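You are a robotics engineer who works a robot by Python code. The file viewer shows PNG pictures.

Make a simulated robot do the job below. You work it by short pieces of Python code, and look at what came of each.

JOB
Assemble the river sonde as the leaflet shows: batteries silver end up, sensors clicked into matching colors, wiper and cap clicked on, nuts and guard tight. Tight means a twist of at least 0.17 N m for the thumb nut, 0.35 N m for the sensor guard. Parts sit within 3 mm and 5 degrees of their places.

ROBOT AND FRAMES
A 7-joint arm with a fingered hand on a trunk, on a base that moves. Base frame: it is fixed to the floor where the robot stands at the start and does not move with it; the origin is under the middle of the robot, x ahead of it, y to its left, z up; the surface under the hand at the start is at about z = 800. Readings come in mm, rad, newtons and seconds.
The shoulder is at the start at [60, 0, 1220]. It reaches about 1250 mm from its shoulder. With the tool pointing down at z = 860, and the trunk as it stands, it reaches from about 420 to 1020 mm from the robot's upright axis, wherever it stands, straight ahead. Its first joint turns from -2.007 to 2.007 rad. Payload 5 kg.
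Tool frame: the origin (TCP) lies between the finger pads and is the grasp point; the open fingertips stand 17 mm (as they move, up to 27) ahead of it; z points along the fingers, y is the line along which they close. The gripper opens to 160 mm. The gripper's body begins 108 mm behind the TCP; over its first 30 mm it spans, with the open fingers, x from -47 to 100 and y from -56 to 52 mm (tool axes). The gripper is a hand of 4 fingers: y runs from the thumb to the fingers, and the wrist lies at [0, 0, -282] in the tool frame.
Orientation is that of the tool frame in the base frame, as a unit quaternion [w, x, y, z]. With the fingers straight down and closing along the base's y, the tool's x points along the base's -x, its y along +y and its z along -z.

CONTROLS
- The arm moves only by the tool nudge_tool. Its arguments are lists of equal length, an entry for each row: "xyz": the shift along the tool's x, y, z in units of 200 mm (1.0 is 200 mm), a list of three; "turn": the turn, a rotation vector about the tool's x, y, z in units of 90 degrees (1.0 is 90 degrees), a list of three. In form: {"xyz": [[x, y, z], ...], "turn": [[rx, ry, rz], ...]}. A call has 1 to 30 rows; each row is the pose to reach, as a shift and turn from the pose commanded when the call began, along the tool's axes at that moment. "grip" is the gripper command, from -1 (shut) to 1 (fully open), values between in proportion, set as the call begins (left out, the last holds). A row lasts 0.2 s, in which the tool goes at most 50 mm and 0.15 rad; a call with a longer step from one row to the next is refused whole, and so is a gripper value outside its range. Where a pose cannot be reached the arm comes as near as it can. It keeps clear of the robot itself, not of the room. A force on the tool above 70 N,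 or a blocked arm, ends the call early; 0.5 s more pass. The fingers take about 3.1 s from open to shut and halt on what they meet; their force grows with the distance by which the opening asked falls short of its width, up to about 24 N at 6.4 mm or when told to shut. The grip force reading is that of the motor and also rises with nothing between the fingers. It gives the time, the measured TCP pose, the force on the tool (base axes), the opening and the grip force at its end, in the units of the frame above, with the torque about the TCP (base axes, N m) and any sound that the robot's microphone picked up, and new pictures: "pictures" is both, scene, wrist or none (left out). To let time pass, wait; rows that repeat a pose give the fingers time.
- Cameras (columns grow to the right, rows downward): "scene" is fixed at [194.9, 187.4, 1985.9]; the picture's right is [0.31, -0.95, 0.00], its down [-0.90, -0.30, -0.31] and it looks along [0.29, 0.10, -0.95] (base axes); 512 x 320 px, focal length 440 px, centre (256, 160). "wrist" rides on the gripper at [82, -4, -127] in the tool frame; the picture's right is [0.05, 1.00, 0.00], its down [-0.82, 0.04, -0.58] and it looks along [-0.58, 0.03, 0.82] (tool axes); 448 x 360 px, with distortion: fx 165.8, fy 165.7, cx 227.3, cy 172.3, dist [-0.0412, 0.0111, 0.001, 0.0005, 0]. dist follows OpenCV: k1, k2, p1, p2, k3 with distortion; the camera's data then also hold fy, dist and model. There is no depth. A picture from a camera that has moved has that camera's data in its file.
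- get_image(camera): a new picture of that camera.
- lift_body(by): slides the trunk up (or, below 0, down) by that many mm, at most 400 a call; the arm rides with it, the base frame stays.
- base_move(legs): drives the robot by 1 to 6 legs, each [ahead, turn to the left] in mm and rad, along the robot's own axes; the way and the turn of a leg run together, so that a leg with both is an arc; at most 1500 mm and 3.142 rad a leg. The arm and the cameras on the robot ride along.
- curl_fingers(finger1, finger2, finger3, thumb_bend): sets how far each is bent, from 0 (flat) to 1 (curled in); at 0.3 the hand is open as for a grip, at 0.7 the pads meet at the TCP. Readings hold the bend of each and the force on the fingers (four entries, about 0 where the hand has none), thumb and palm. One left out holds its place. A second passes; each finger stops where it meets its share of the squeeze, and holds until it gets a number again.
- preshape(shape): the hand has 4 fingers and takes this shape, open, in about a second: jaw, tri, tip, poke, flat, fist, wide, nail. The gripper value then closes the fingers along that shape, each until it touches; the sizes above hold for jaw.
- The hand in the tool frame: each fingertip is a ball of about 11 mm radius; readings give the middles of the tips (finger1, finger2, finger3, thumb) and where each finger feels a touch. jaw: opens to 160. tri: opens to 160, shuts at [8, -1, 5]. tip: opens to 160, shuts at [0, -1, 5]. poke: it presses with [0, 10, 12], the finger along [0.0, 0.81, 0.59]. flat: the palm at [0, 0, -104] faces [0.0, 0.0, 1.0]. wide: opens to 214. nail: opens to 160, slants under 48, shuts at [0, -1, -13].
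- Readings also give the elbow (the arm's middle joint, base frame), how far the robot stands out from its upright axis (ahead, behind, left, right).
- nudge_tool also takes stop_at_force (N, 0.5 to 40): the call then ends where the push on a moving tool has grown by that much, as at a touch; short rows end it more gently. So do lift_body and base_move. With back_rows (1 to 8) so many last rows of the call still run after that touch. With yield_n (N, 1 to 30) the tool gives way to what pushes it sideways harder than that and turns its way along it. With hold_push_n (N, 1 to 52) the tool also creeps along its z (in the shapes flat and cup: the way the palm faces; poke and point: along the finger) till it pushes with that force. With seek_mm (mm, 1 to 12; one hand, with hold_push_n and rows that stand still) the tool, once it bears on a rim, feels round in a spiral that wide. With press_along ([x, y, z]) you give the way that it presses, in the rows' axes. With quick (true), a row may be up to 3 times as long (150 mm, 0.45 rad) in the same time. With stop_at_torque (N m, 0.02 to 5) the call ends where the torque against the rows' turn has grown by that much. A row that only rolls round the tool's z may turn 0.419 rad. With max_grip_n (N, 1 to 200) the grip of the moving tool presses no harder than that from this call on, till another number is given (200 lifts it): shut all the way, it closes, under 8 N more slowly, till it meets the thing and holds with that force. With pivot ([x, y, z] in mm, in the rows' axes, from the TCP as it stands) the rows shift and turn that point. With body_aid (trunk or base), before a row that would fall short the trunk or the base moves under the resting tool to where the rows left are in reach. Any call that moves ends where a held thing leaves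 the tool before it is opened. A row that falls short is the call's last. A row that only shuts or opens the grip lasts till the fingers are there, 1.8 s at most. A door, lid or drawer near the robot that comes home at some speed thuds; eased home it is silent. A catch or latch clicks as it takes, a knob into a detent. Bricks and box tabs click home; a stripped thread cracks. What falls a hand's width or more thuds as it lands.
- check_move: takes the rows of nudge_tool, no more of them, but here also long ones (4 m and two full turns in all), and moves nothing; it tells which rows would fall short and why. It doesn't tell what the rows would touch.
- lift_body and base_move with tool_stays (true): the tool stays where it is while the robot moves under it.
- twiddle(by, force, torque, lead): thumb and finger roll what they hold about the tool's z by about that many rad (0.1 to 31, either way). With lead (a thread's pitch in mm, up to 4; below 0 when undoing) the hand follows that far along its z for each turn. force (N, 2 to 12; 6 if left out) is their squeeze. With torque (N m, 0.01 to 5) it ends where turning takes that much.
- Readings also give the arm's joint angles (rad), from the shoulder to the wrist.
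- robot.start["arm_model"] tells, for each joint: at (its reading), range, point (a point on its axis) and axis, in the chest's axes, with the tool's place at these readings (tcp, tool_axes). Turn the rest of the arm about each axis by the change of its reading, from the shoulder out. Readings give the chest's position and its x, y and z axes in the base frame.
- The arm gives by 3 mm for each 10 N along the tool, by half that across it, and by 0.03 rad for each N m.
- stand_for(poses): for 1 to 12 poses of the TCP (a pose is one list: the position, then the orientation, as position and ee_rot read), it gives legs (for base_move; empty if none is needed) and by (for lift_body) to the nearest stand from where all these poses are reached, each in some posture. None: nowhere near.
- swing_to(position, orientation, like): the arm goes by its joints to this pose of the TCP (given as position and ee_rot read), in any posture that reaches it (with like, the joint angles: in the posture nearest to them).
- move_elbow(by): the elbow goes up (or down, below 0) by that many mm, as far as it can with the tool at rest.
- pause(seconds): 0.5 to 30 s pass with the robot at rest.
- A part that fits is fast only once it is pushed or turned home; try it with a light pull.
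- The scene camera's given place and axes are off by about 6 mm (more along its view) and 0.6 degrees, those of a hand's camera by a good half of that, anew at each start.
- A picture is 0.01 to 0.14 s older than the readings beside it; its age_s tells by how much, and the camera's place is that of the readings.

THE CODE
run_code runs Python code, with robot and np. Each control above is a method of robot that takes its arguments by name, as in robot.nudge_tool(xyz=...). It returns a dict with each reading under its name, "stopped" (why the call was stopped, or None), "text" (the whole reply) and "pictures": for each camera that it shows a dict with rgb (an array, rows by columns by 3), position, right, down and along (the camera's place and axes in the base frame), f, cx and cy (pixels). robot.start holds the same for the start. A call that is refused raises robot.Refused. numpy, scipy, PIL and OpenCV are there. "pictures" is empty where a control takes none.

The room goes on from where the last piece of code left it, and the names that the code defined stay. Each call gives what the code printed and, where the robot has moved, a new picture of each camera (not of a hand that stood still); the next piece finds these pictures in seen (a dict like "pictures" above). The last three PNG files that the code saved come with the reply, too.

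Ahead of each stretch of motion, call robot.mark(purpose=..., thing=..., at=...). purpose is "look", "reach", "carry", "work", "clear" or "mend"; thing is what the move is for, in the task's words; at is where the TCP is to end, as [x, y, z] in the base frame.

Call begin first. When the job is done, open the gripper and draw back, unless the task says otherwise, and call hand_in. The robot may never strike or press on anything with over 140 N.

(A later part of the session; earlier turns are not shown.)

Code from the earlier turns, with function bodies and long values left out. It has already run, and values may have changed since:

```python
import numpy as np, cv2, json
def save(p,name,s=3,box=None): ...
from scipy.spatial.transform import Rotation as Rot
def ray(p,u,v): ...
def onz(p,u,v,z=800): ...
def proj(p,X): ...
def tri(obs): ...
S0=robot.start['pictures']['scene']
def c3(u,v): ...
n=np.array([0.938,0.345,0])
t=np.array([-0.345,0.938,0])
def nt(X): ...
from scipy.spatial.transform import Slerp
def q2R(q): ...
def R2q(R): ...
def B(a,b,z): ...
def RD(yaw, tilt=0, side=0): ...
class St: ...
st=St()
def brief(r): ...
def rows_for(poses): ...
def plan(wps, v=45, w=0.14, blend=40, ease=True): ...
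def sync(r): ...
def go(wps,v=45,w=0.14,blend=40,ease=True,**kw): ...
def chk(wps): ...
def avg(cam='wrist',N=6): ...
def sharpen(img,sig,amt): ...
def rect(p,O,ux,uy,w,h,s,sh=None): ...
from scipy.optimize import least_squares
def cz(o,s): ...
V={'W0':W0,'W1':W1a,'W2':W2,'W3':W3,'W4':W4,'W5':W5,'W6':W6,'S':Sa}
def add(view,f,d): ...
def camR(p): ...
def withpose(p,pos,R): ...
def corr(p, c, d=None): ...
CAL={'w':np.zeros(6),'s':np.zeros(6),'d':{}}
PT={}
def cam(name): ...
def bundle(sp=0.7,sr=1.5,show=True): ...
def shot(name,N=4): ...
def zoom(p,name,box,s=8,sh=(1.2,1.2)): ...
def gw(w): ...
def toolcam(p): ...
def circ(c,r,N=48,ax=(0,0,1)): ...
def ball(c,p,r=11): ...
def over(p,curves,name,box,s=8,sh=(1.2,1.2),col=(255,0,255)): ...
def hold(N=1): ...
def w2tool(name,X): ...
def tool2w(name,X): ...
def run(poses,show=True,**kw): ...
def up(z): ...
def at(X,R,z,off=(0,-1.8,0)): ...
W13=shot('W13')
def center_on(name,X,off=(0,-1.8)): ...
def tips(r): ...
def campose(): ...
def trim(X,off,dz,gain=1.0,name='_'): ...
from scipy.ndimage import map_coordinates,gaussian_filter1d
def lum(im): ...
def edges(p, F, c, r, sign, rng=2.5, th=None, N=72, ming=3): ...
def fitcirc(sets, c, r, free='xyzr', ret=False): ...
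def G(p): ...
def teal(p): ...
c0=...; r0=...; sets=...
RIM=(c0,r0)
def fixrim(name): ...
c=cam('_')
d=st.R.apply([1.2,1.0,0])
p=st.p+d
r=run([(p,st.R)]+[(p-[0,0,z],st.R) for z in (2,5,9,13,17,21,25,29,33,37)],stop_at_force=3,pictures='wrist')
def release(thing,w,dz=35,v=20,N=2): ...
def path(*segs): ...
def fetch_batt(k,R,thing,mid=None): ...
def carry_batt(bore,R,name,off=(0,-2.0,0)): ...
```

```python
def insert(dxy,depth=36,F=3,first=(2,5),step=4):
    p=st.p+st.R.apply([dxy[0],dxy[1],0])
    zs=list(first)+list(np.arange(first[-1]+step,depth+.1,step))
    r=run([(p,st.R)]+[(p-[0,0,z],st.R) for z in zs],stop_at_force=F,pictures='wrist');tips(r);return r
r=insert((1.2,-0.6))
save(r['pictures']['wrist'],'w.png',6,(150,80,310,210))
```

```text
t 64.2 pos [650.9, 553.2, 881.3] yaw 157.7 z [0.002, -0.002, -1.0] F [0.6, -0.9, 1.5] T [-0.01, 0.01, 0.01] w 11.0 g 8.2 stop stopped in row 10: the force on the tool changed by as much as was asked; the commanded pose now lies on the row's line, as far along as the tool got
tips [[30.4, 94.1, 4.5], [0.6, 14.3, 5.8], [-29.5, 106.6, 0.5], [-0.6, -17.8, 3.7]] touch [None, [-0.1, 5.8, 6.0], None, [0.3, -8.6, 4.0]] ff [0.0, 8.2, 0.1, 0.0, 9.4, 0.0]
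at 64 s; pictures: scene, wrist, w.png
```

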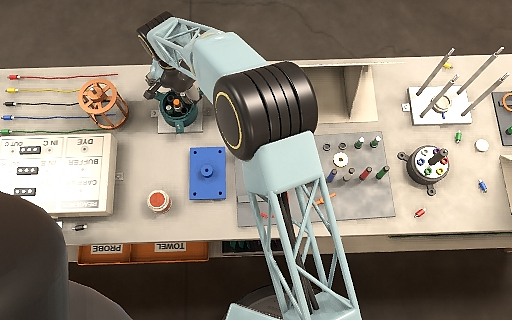

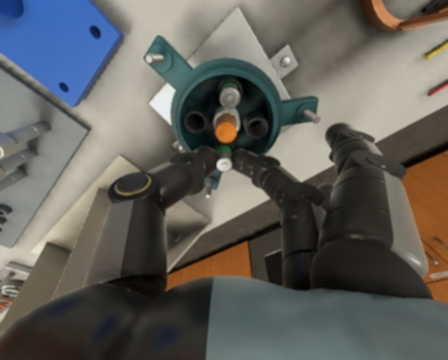

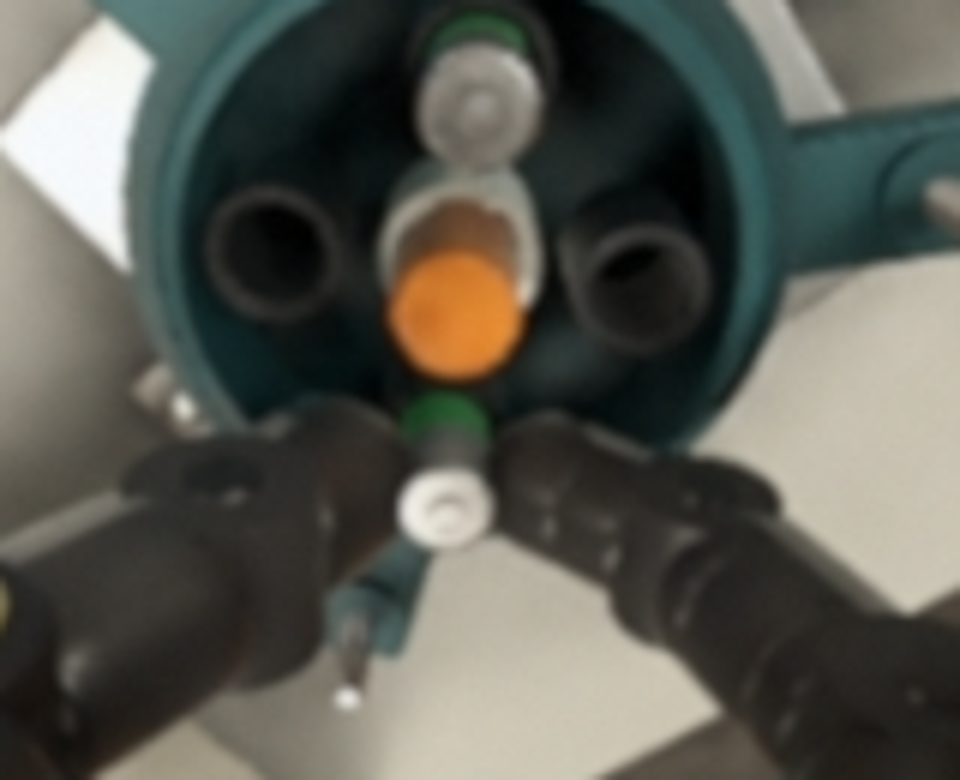

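```python
print('rib',nt(onz(cam('W13'),*cz((120,60),7)(735,970),803)))
fetch_batt('B3',RD(160),'battery 3')
carry_batt('bNM',RD(240),'W16')
```

```text
rib [ 739.3 -180.9  803. ]
t 70.9 pos [682.3, 41.5, 857.3] yaw 160.1 z [0.002, 0.002, -1.0] F [0.4, 0.6, 0.0] T [0.0, 0.03, 0.0] w 28.0 g 0.0 stop None
t 72.2 pos [682.3, 41.7, 857.3] yaw 160.1 z [0.002, 0.002, -1.0] F [0.2, 0.3, 0.6] T [0.02, 0.0, 0.01] w 10.1 g 8.3 stop None
tips [[30.6, 121.5, -10.3], [-1.0, 12.9, 5.8], [-30.6, 119.7, -11.4], [0.2, -18.4, 3.9]] touch [None, [-1.2, 5.2, 6.6], None, [-0.7, -9.0, 2.9]] ff [0.1, 6.6, 0.0, 0.0, 6.0, 0.1]
t 76.7 pos [612.3, 537.1, 909.3] yaw -120.3 z [0.001, -0.002, -1.0] F [0.5, 0.1, 0.0] T [0.0, -0.02, 0.01] w 10.0 g 8.2 stop None
tips [[30.7, 96.4, 4.8], [-1.0, 12.9, 5.8], [-30.0, 93.2, 4.7], [0.2, -18.4, 3.9]] touch [None, [-0.8, 4.9, 5.7], None, [-0.5, -8.7, 4.2]] ff [0.1, 7.3, 0.0, 0.1, 7.4, 0.0]
(array([0.9, 0.6]), (0.25811267083165745, 55))
bore in tool [ 0.6 -2.1 53.7]
at 77 s; pictures: scene, wrist, a.png, b.png
```

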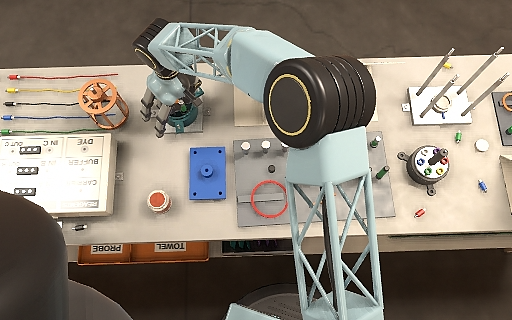

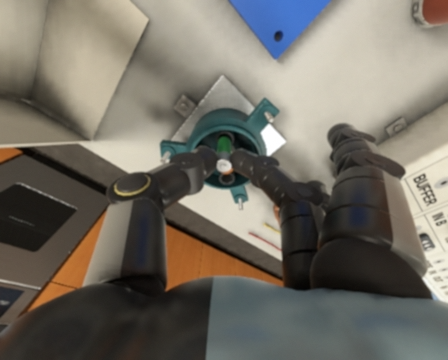

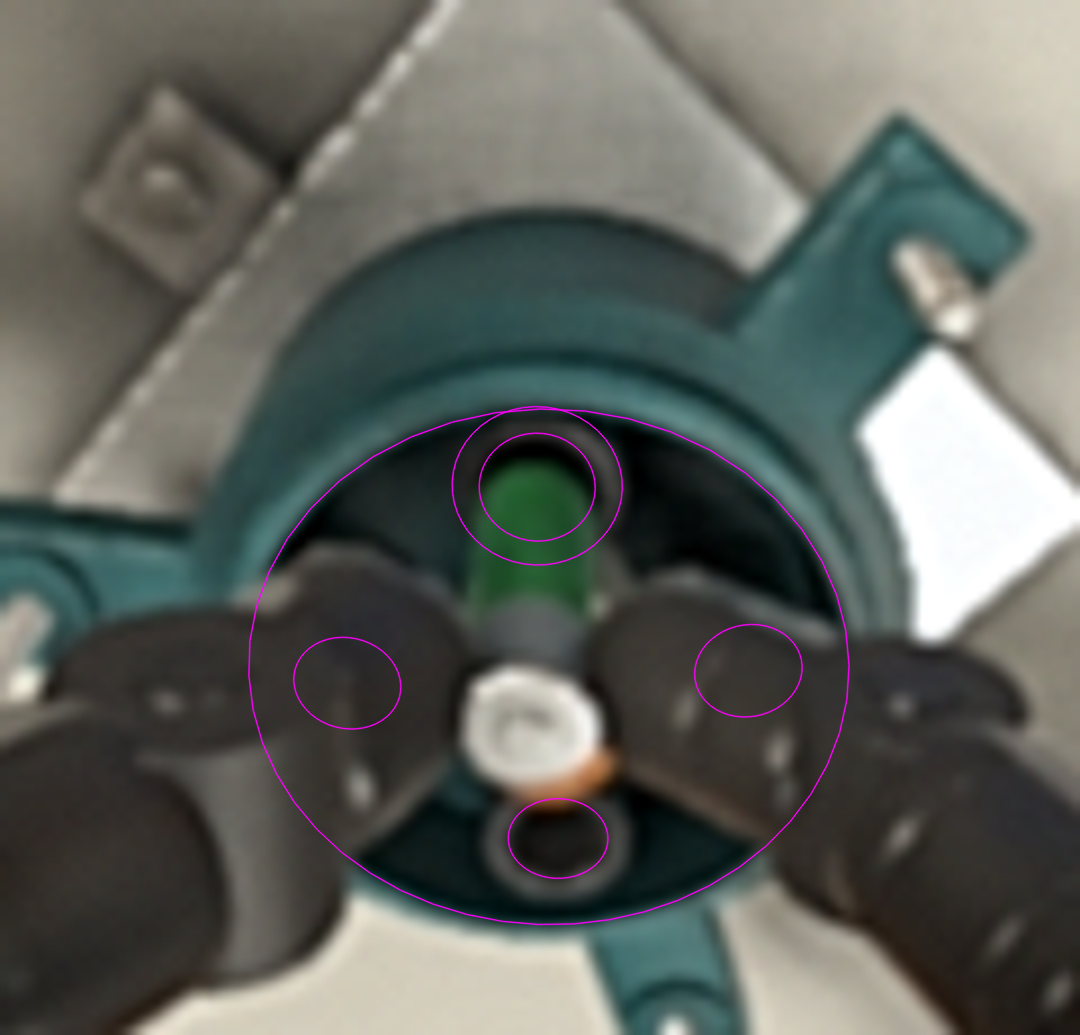

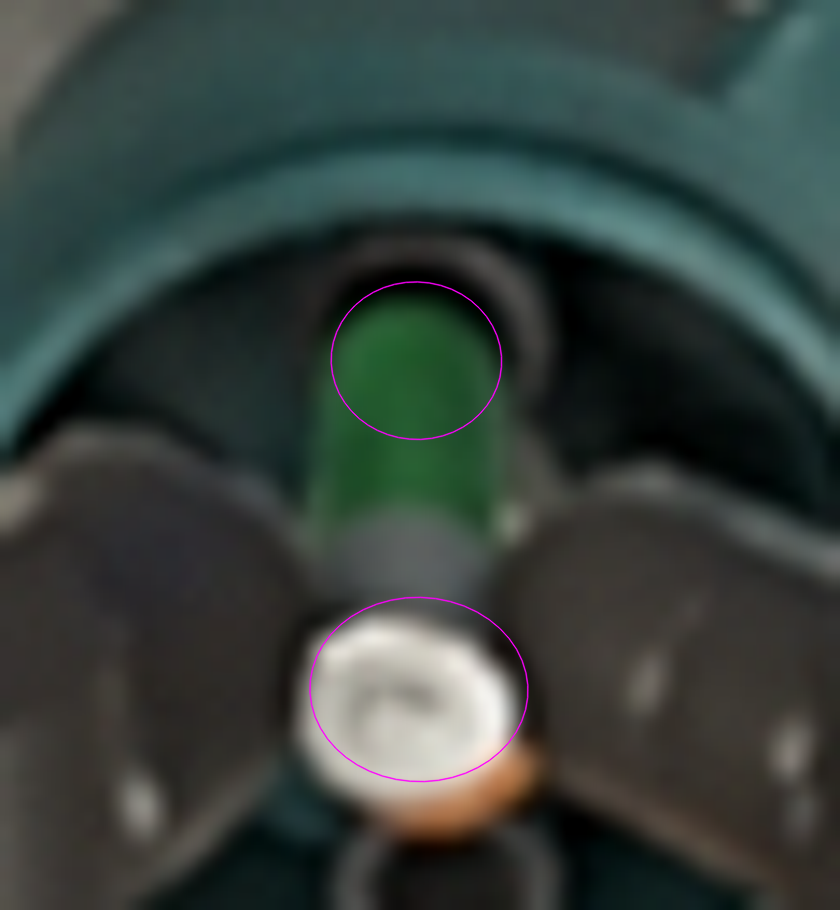

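```python
r=insert((1.7,0.5))
save(r['pictures']['wrist'],'w.png',6,(150,80,310,210))
```

```text
t 79.5 pos [611.3, 538.0, 882.6] yaw -120.3 z [0.0, -0.004, -1.0] F [0.4, -1.1, 1.0] T [-0.04, 0.0, -0.03] w 10.0 g 8.2 stop stopped in row 10: the force on the tool changed by as much as was asked; the commanded pose now lies on the row's line, as far along as the tool got
tips [[30.7, 96.4, 4.8], [-1.0, 12.9, 5.8], [-30.0, 93.2, 4.7], [0.2, -18.4, 3.9]] touch [None, [-1.2, 5.4, 6.4], None, [-0.7, -10.0, 5.7]] ff [0.1, 7.9, 0.0, 0.0, 9.2, 0.1]
at 79 s; pictures: scene, wrist, w.png
```

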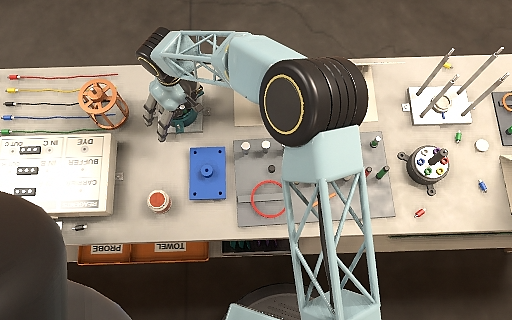

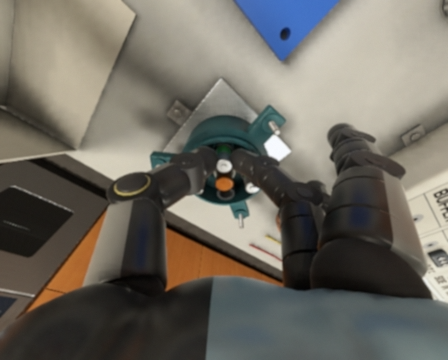

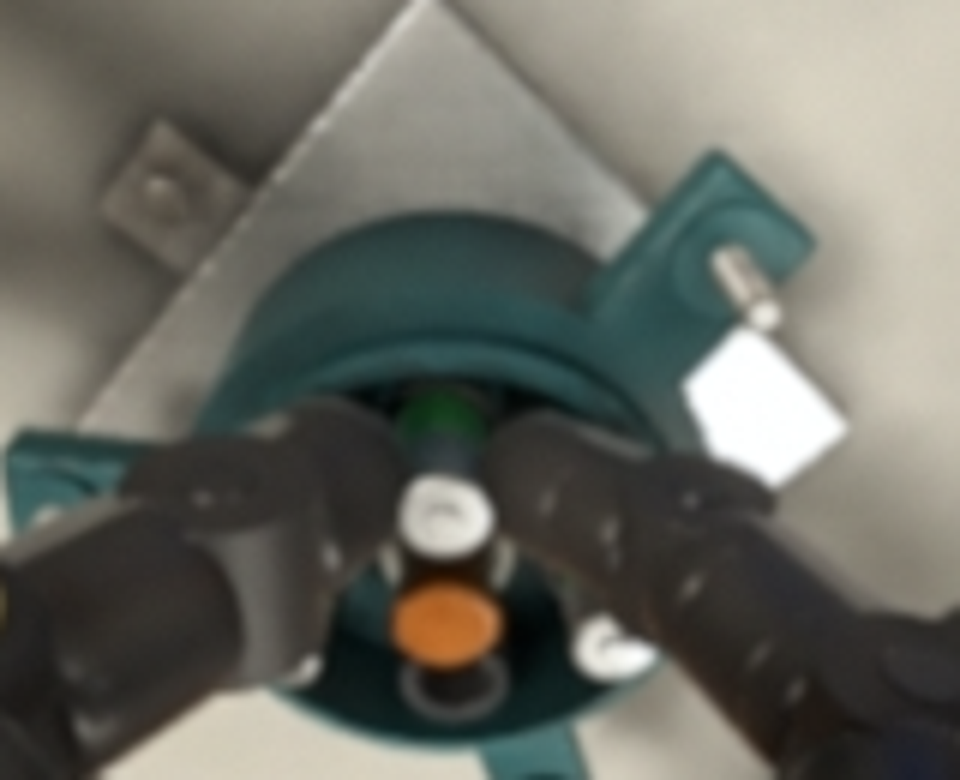

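```python
fetch_batt('B4',RD(200),'battery 4')
carry_batt('bFP',RD(241),'W17')
```

```text
t 86.2 pos [697.9, -0.1, 854.8] yaw -160.0 z [0.0, -0.002, -1.0] F [-0.6, 0.0, 0.5] T [-0.01, 0.04, -0.03] w 27.1 g 0.0 stop None
t 87.9 pos [698.1, 0.1, 854.8] yaw -160.0 z [0.002, -0.002, -1.0] F [0.1, 0.6, -0.7] T [0.03, 0.01, 0.0] w 9.9 g 8.4 stop None
tips [[30.2, 109.4, -3.5], [-0.4, 14.6, 6.1], [-30.0, 109.5, -4.4], [0.3, -18.3, 4.1]] touch [None, [-1.4, 7.2, 5.7], None, [-1.6, -8.6, 4.1]] ff [0.0, 7.0, 0.0, 0.0, 6.9, 0.0]
t 92.8 pos [636.5, 588.3, 911.4] yaw -119.2 z [0.003, -0.001, -1.0] F [0.1, 0.1, -0.1] T [-0.02, 0.03, 0.0] w 9.9 g 7.7 stop None
tips [[30.0, 94.7, 3.7], [-0.4, 14.6, 6.1], [-30.5, 94.4, 5.2], [0.3, -18.3, 4.1]] touch [None, [-1.2, 6.7, 5.7], None, [-2.0, -7.5, 4.3]] ff [0.1, 7.0, 0.0, 0.0, 6.9, 0.0]
(array([-0.5,  1.2]), (0.2200041980070182, 67))
bore in tool [ 1.  -1.7 53.7]
at 93 s; pictures: scene, wrist, a.png, b.png
```

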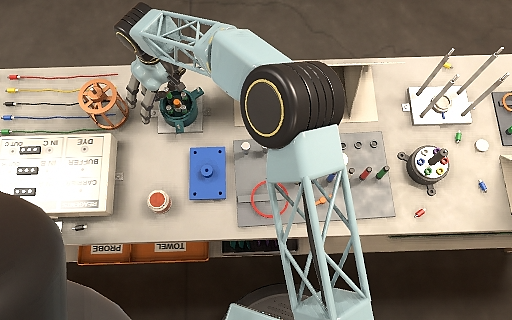

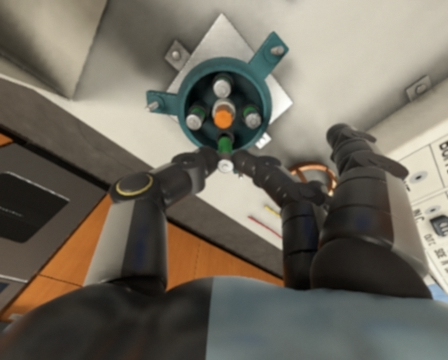

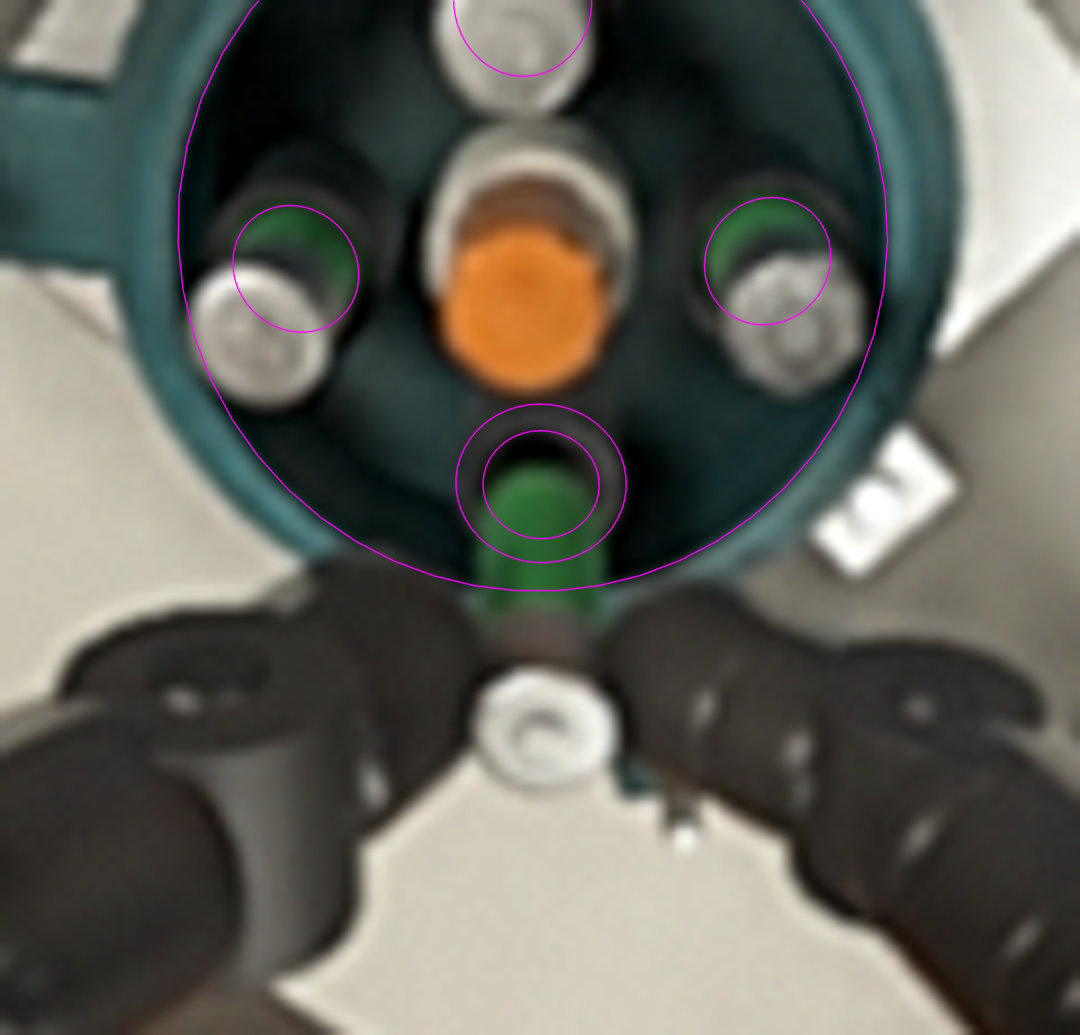

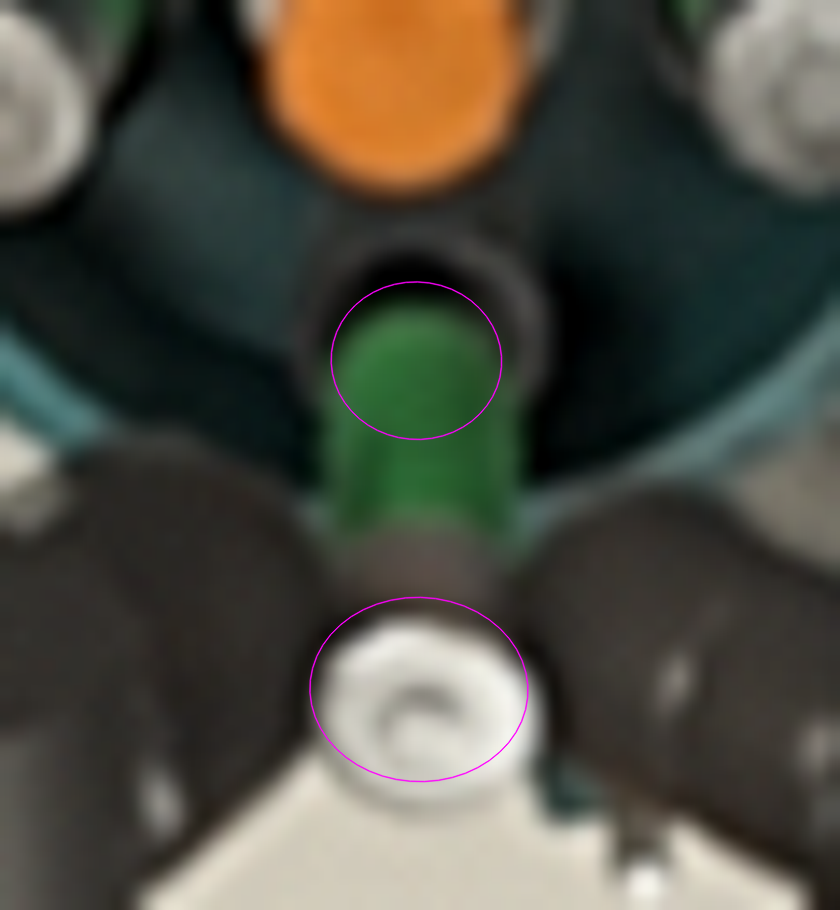

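```python
r=insert((2.3,0.3))
def red(p):
    f=p['rgb'].astype(float);return f[...,0]-(f[...,1]+f[...,2])/2
# centre line of the ring in several views
def ringpts(name,c0,r0,z=812):
    p=cam(name);F=red(V[name]);out=[]
    for a in np.radians(np.arange(0,360,10)):
        e=np.cos(a)*n+np.sin(a)*t;rs=np.arange(r0-16,r0+16,.2)
        uv=proj(p,np.r_[c0[:2],z]+np.outer(rs,e))
        if uv.min()<1 or uv[:,0].max()>F.shape[1]-2: continue
        pr=map_coordinates(F,[uv[:,1],uv[:,0]],order=1)
        if pr.max()<70: continue
        m=pr>(pr.max()+np.percentile(pr,10))/2;i=np.where(m)[0]
        if i[0]==0 or i[-1]==len(rs)-1: continue
        out.append((*uv[i].mean(0),np.degrees(a),(i[-1]-i[0])*.2))
    return np.array(out)
V['S0']=S0
c0=onz(cam('W7'),232,78,812);print(nt(c0))
RP={k:ringpts(k,c0,48) for k in ('W7','W8','W0','W9','S0')}
for k in RP: print(k,len(RP[k]),RP[k][:,3].round(1) if len(RP[k]) else '')
def ringfit(RP,x0):
    rays=[(cam(k)['position'],np.array([ray(cam(k),u,v)[1] for u,v in E[:,:2]])) for k,E in RP.items() if len(E)]
    def f(x):
        nn=np.array([0,0,1.])+x[3]*n+x[4]*t;nn/=np.linalg.norm(nn)
        return np.concatenate([np.linalg.norm(o+D*(((x[:3]-o)@nn)/(D@nn))[:,None]-x[:3],axis=1)-x[5] for o,D in rays])
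    s=least_squares(f,x0,loss='cauchy',f_scale=.4);return s.x,np.median(np.abs(s.fun))
x,e=ringfit(RP,np.r_[c0,0,0,48]);print(nt(x[:3]),x[3:].round(3).tolist(),e)
```

```text
t 95.2 pos [634.4, 588.0, 888.9] yaw -119.3 z [0.003, -0.001, -1.0] F [0.7, -0.1, 0.1] T [-0.03, 0.03, -0.03] w 10.1 g 8.1 stop stopped in row 10: the force on the tool changed by as much as was asked; the commanded pose now lies on the row's line, as far along as the tool got
tips [[30.0, 94.7, 3.7], [0.3, 14.9, 6.1], [-30.5, 94.4, 5.2], [0.3, -18.3, 4.1]] touch [None, [-0.9, 5.9, 6.3], None, [-2.4, -7.3, 5.3]] ff [0.0, 6.4, 0.0, 0.0, 8.1, 0.1]
[502.1  64.4 812. ]
W7 36 [7.2 7.  7.  7.2 7.  7.  7.2 6.8 6.8 7.  6.8 6.8 6.6 6.4 6.4 6.4 6.2 6.2 6.2 6.  6.  6.2 6.2 6.2 6.2 6.2 6.2 6.4 6.4 6.8 7.  7.  6.6 7.  6.8 7.2]
W8 29 [7.6 8.4 8.6 8.8 9.2 8.6 8.6 8.8 8.  7.6 7.  7.  6.6 6.6 6.4 6.2 5.8 6.  6.4 6.6 6.8 6.8 7.2 7.2 7.2 7.4 7.4 7.4 7. ]
W0 10 [7.  7.2 7.6 7.8 7.  6.8 6.6 6.6 6.6 6.6]
W9 9 [8.6 8.2 7.8 7.2 6.8 6.4 6.4 6.4 6.8]
S0 36 [8.8 8.4 8.4 8.4 8.4 8.2 8.4 8.  8.2 8.4 8.2 8.2 8.  8.  8.4 8.2 8.  8.  8.6 8.4 8.  7.8 8.4 8.2 8.2 8.  8.2 8.2 8.4 8.2 8.2 8.6 8.4 8.2 8.4 8.6]
[507.5  61.9 814.2] [-0.006, -0.084, 48.877] 0.1489331127345963
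at 95 s; pictures: scene, wrist
```

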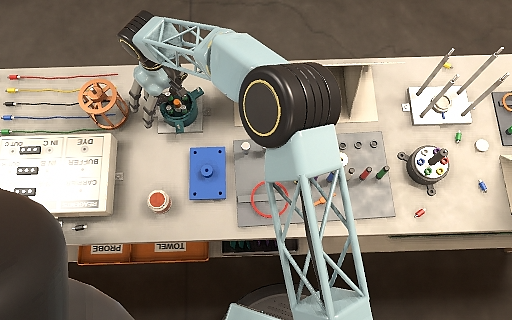

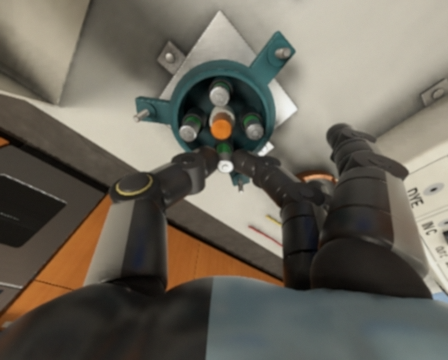

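```python
r=run([(st.p-[0,0,z],st.R) for z in (2,4,5.5,7)],stop_at_force=3,pictures='wrist');tips(r)
save(r['pictures']['wrist'],'w.png',6,(150,60,310,210))
```

```text
t 96.4 pos [634.4, 586.3, 886.9] yaw -119.3 z [0.003, -0.001, -1.0] F [2.1, -0.6, -1.7] T [0.0, -0.01, 0.04] w 10.3 g 8.7 stop stopped in row 3: the force on the tool changed by as much as was asked; the commanded pose now lies on the row's line, as far along as the tool got
tips [[30.0, 94.7, 3.7], [0.3, 14.9, 6.1], [-30.5, 94.4, 5.2], [0.3, -18.3, 4.1]] touch [None, [-1.9, 5.6, 4.9], None, [-2.5, -8.5, 3.6]] ff [0.0, 7.0, 0.1, 0.1, 8.4, 0.0]
at 96 s; pictures: scene, wrist, w.png
```

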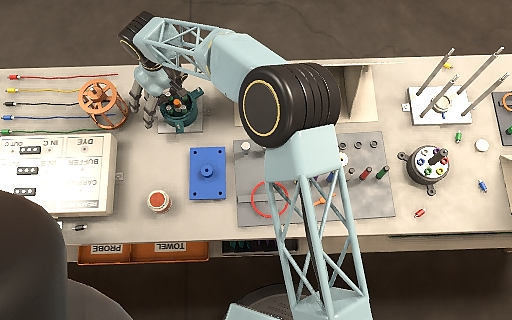

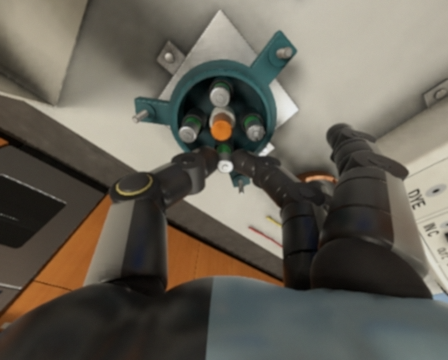

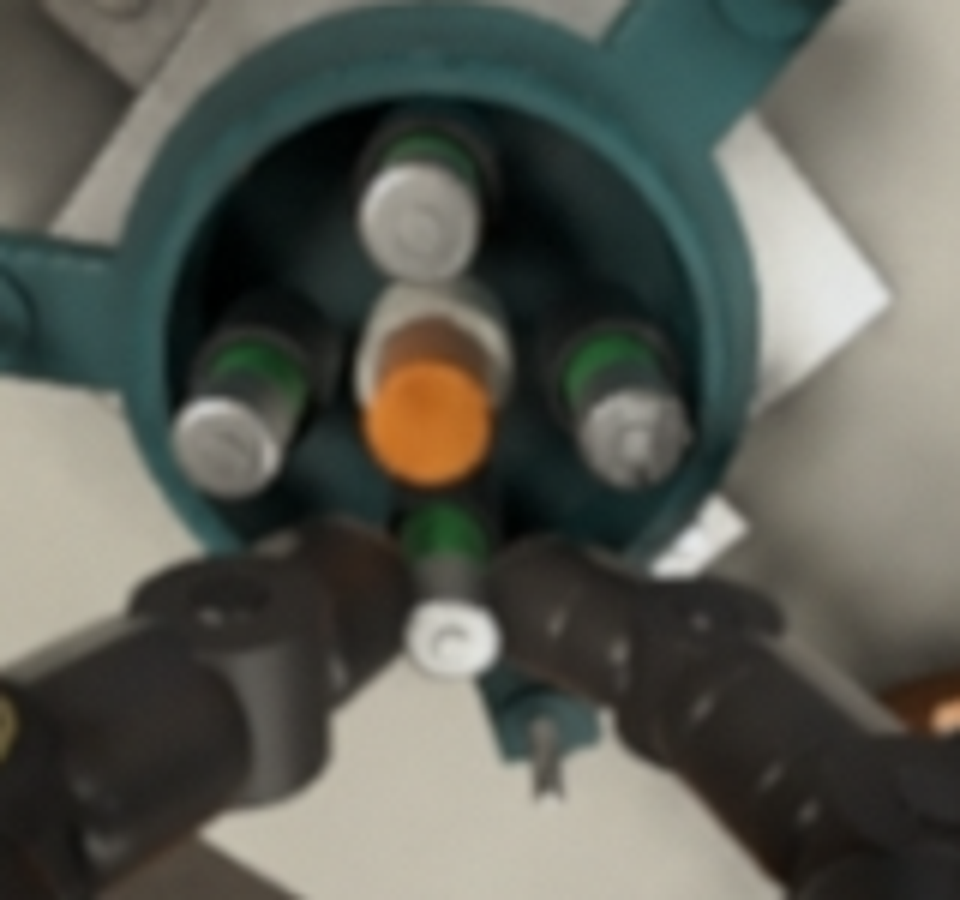

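```python
robot.mark(purpose='clear',thing='battery',at=up(925).tolist())
r=run(hold(2)+plan([(up(925),None)],v=18),grip=gw(28),pictures='wrist')
W18=shot('W18');print(fixrim('W18'));c=cam('W18')
over(c,[circ(np.r_[PT[k][:2],881.5],7) for k in ('bNM','bNP','bFM','bFP')]+[circ(*RIM),circ(np.r_[PT['tube'][:2],877],8.5)],'a.png',(170,55,280,175),10)
RING=x.copy()
```

```text
t 99.1 pos [635.4, 586.9, 924.8] yaw -119.3 z [0.003, -0.001, -1.0] F [0.2, 0.2, 0.5] T [0.0, -0.01, -0.02] w 28.7 g 0.1 stop None
(array([-1.2,  1.6]), (0.16000338503479128, 68))
at 99 s; pictures: scene, wrist, a.png
```

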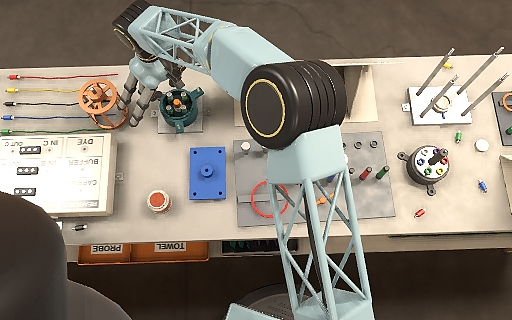

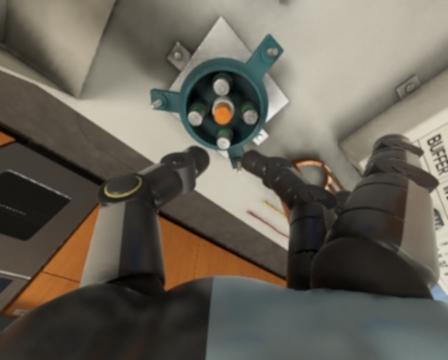

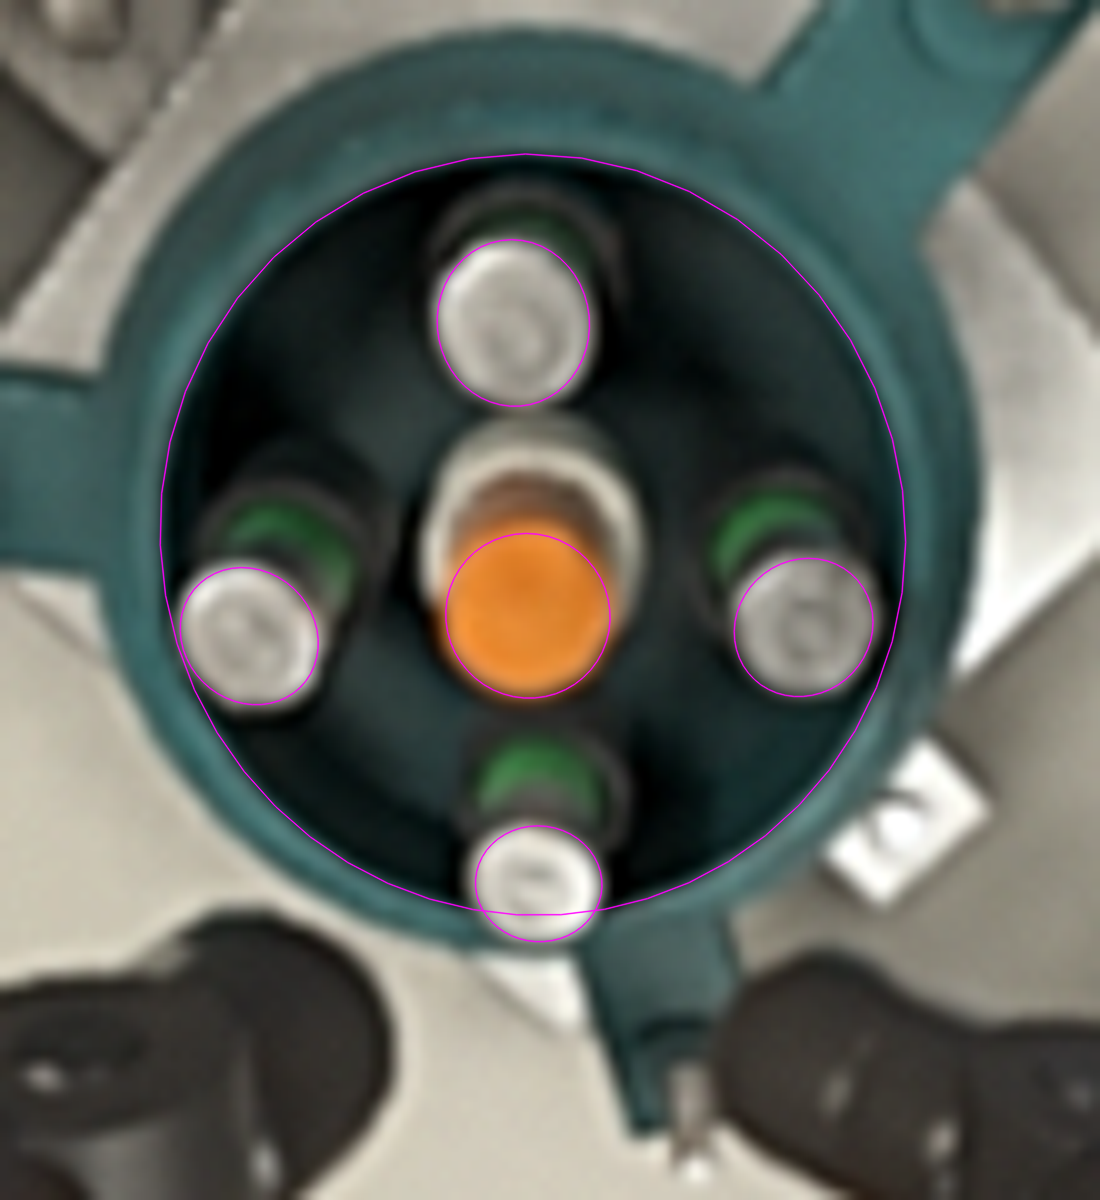

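```python
nn=np.array([0,0,1.])+RING[3]*n+RING[4]*t;nn/=np.linalg.norm(nn)
def tiltto(R,zdir):
    z=R.apply([0,0,1]);ax=np.cross(z,zdir);s=np.linalg.norm(ax)
    return Rot.from_rotvec(ax/s*np.arcsin(s))*R
Rr=RD(305);nl=Rr.inv().apply(-nn);print(nl.round(3).tolist())
Rr=Rr*Rot.from_euler('y',np.arctan2(nl[0],nl[2]))
pr_=RING[:3]-Rr.apply([0,-1.5,0])+[0,0,36]
wp=[(B(680,230,935),RD(270)),(pr_+[0,0,55],Rr),(pr_,Rr)]
chk(wp)
robot.mark(purpose='reach',thing='O-ring',at=(pr_-[0,0,28]).tolist())
r=go(wp,v=40,grip=gw(118),pictures='wrist');tips(r);print(r['joint angles'])
W19=shot('W19');c=cam('W19')
over(c,[circ(RING[:3],RING[5]+3,ax=nn),circ(RING[:3],RING[5]-3,ax=nn)],'a.png',(130,70,320,230),8)
```

```text
[-0.08, -0.027, 0.996]
every row is in reach
fingertips at the last pose, as now bent (base frame): [[370.0, 137.0, 863.0], [434.0, 220.0, 845.0], [340.0, 190.0, 863.0], [476.0, 249.0, 847.0]]
t 102.2 pos [453.5, 235.5, 850.0] yaw -55.3 z [-0.044, 0.066, -0.997] F [-0.6, 0.2, -0.6] T [0.01, 0.01, -0.01] w 117.9 g 0.0 stop None
tips [[30.0, 125.0, -15.0], [-0.6, 68.8, 5.2], [-30.4, 122.9, -13.1], [-0.1, -70.5, 3.8]] touch None ff [0.0, 0.0, 0.0, 0.1, 0.0, 0.0]
[0.098, 0.827, 0.661, 2.309, -1.243, 0.414, -2.14]
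at 102 s; pictures: scene, wrist, a.png
```

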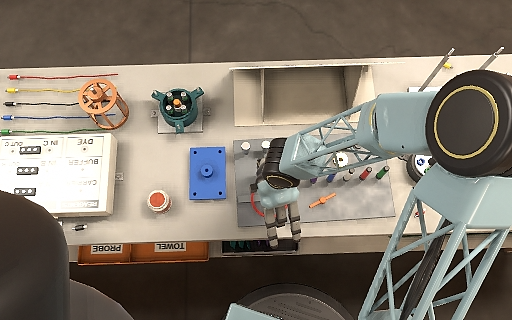

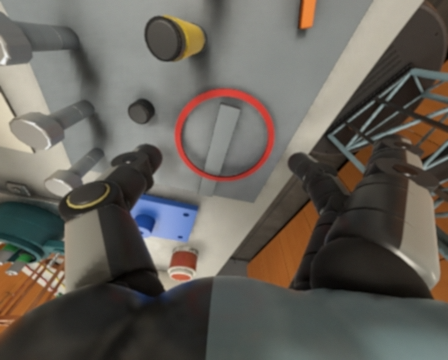

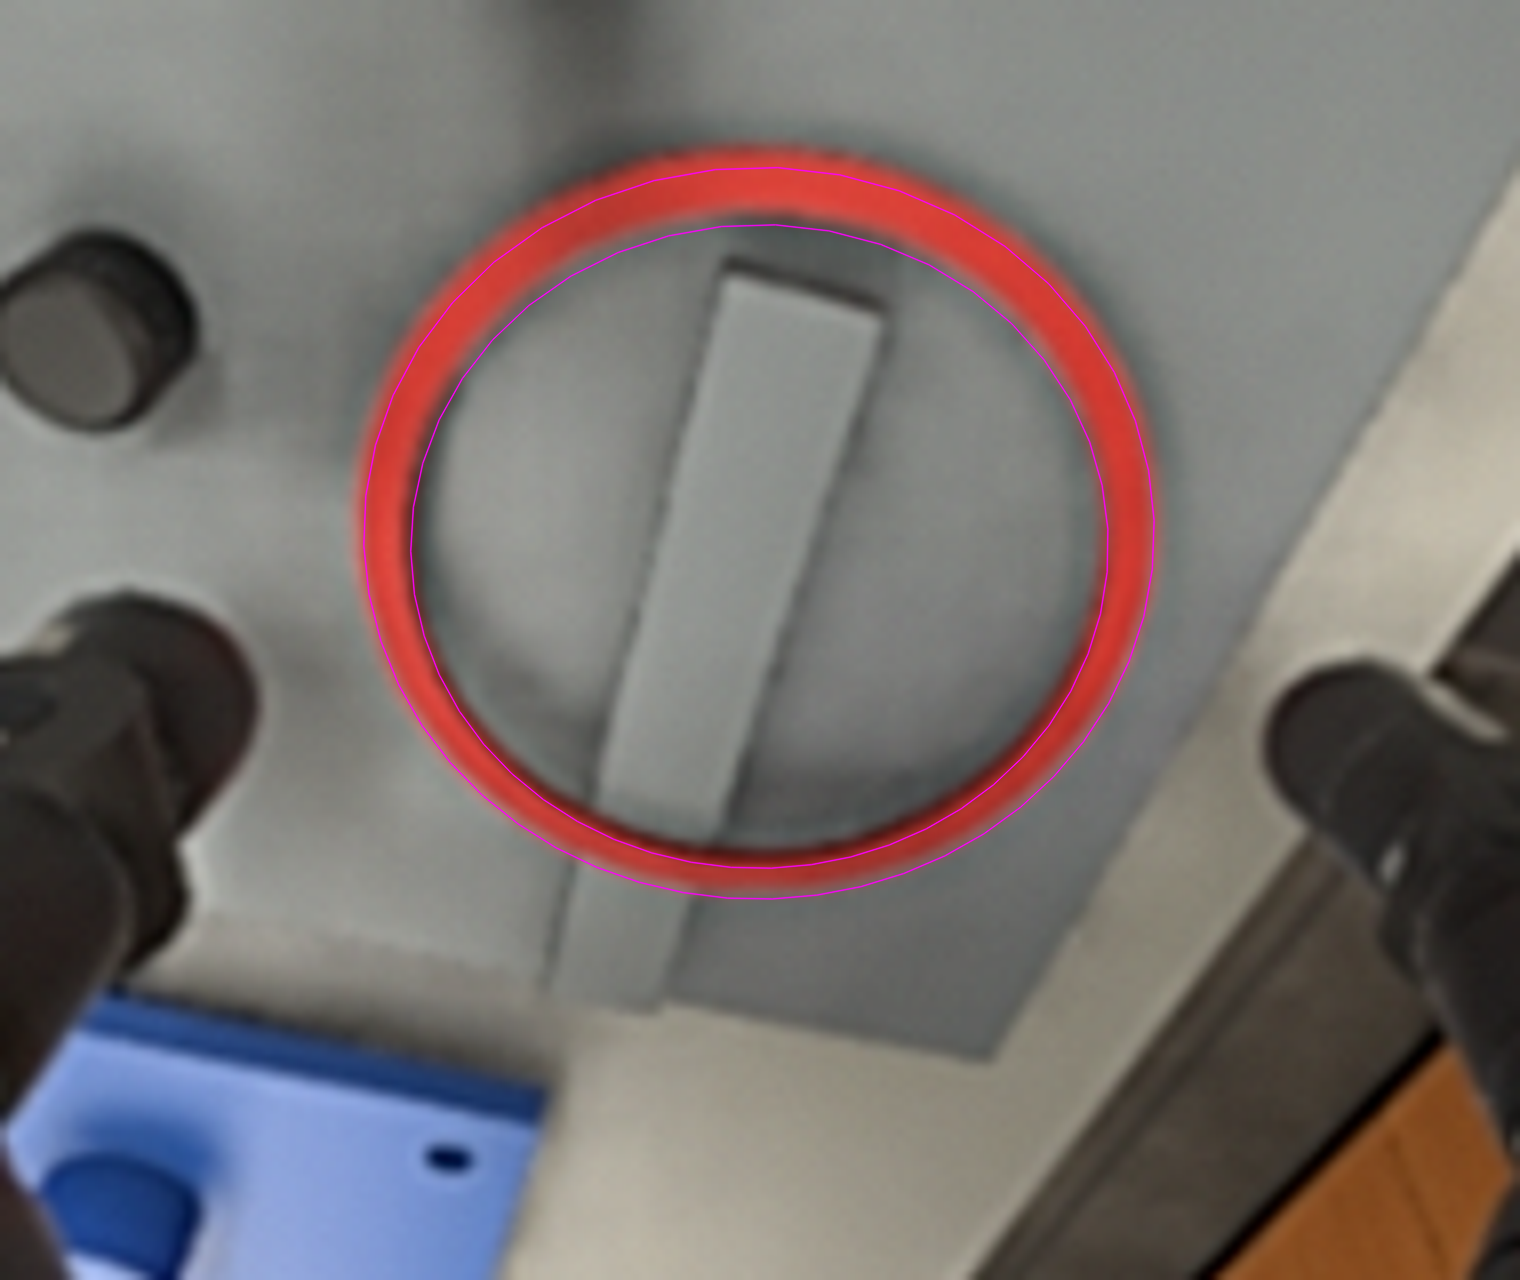

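```python
add('W19',cz((130,70),8),dict(hNM=(449,1158),mNL=(992,1058),cap=(60,356),barR=(884,322)))
zoom(W19,'a.png',(0,0,215,205),6)
zoom(W13,'b.png',(90,0,448,190),4)
```

```text
at 102 s; pictures: a.png, b.png
```

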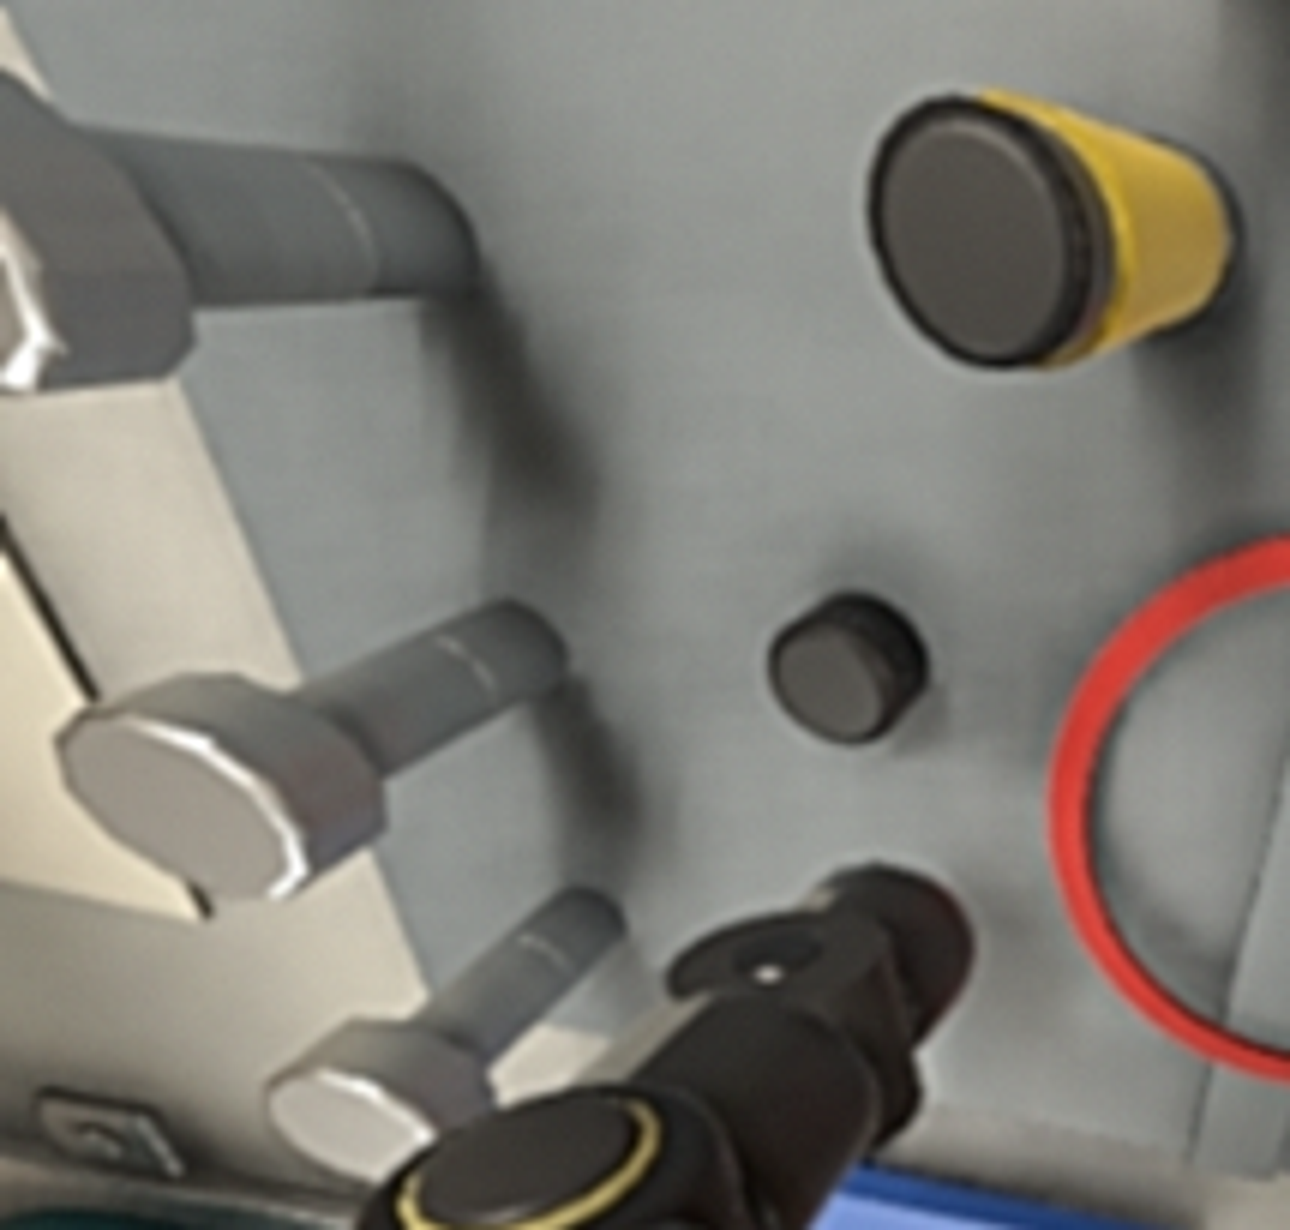

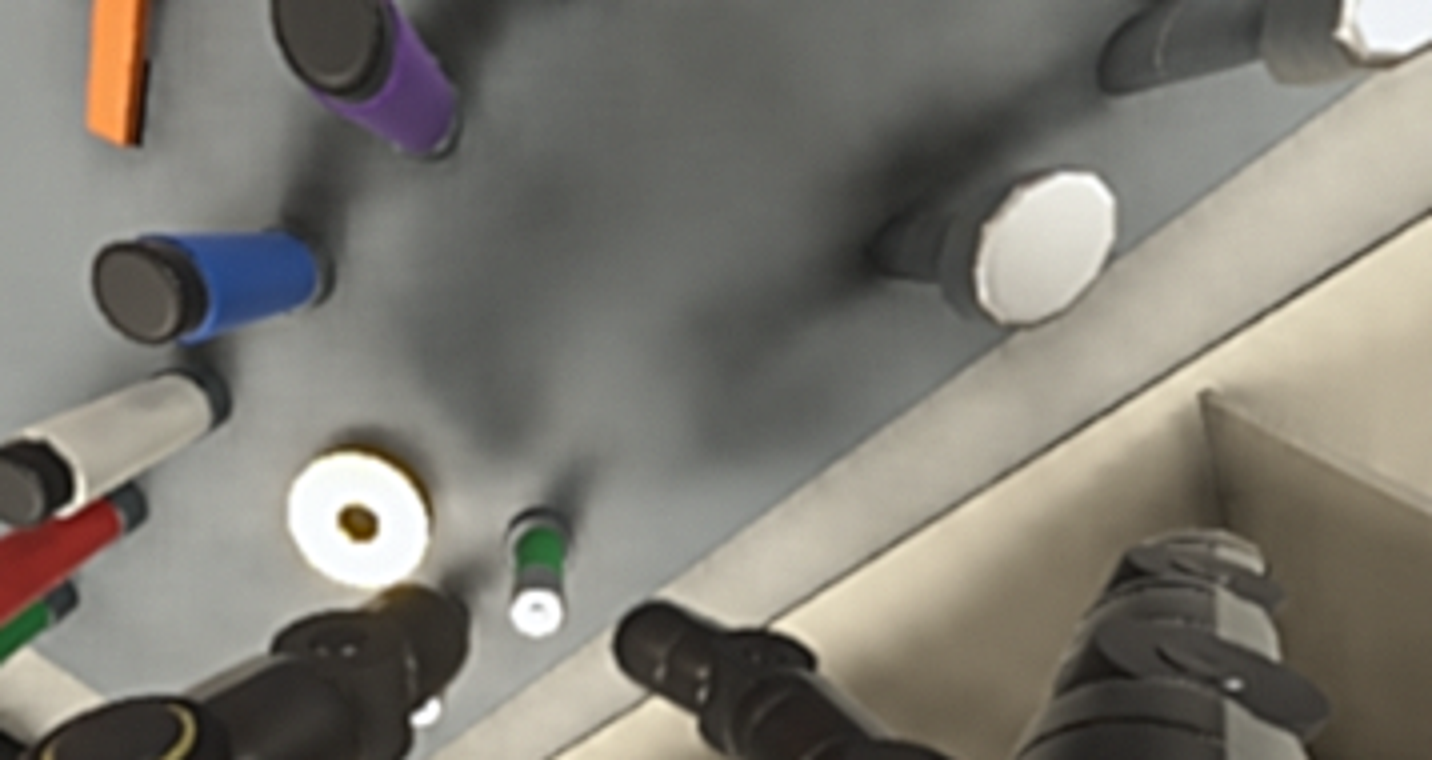

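```python
add('W19',cz((0,0),6),dict(yel=(968,232),cap=(830,686),N2=(184,810)))
add('W13',cz((90,0),4),dict(blu=(138,293),brass=(357,521),N3=(1047,248),B1=(536,612),pur=(328,27)))
keep={k:CAL['d'][k] for k in CAL['d']}
bundle(sp=0.9)
for k in ('W14','W15','W16','W17','W18','W12'): fixrim(k)
for k in ('N1','N2','N3','cap','yel','pur','blu','brass','tube','barR','mNL','mNR'): print(k,nt(PT[k]))
RP['W19']=ringpts('W19',RING[:3],49)
x,e=ringfit({k:RP[k] for k in RP if k!='S0'},RING);print(nt(x[:3]),x[3:].round(3).tolist(),e);RING=x
print(w2tool('W19',RING[:3]),tool2w('W19',[0,0,0])-st.p)
```

```text
S rms 0.17 [] None
W0 rms 0.29 [('cNM', [0.2, 0.7]), ('eN', [-0.5, 0.6]), ('pwht', [-0.9, -0.8])] [ 0.1 -0.1  0.5 -0.6  0.1 -1.7]
W1 rms 0.11 [] [-0.3  0.4  0.7  0.8  0.9 -0.3]
W11 rms 0.05 [] [-0.1 -0.  -0.2 -0.   0.1  0. ]
W13 rms 0.13 [] [-0.2 -0.1  0.4 -0.5 -0.6  0.4]
W19 rms 0.20 [] [-0.7  0.5 -0.7  0.6 -0.4 -0.1]
W3 rms 0.33 [('hFP', [0.7, -0.2]), ('sFP', [-0.7, -0.0])] [ 0.6 -0.2  0.1 -0.1 -0.6  0.6]
W4 rms 0.18 [] [ 0.7  0.  -0.1 -0.8  0.3 -1.2]
W5 rms 0.23 [('qFM', [-0.1, 0.7])] [-0.  -0.7 -0.6  1.   0.1  1.3]
W6 rms 0.31 [('cNP', [-0.7, 0.0]), ('qFM', [1.2, -0.1])] [-1.1 -0.3  0.1 -0.9 -0.3 -0.1]
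W7 rms 0.15 [] [ 0.2 -0.3 -1.1 -0.1 -1.3 -0.3]
W8 rms 0.23 [('barR', [1.2, -0.0])] [0.5 0.1 0.9 1.1 2.4 1.2]
W9 rms 0.12 [] [ 0.3  0.6 -0.1  1.   0.1 -0.1]
cw [ 1.9  1.5  2.7  1.2 -2.2  0.4] [0.4 1.5 2.  1.5 1.1 1.3] cs [-3.6  1.5 -6.4 -5.   4.4  5.1]
N1 [645.2 122.1 866.5]
N2 [647.   67.5 866.4]
N3 [648.4  13.2 867. ]
cap [591.7  52.6 822.2]
yel [554.8 -14.8 888. ]
pur [556.  -61.4 888.5]
blu [ 556.9 -107.1  889. ]
brass [ 610.3 -141.8  820.5]
tube [779.8 310.9 853.6]
barR [504.5  24.3 814.1]
mNL [435.9 149.7 805.4]
mNR [ 448.5 -276.9  805.9]
[508.   61.2 815.1] [-0.004, -0.091, 48.613] 0.18516533441574978
[ 4.9 -1.9 33.2] [-0.9  1.  -1.6]
at 102 s; pictures: none, as the robot has not moved
```

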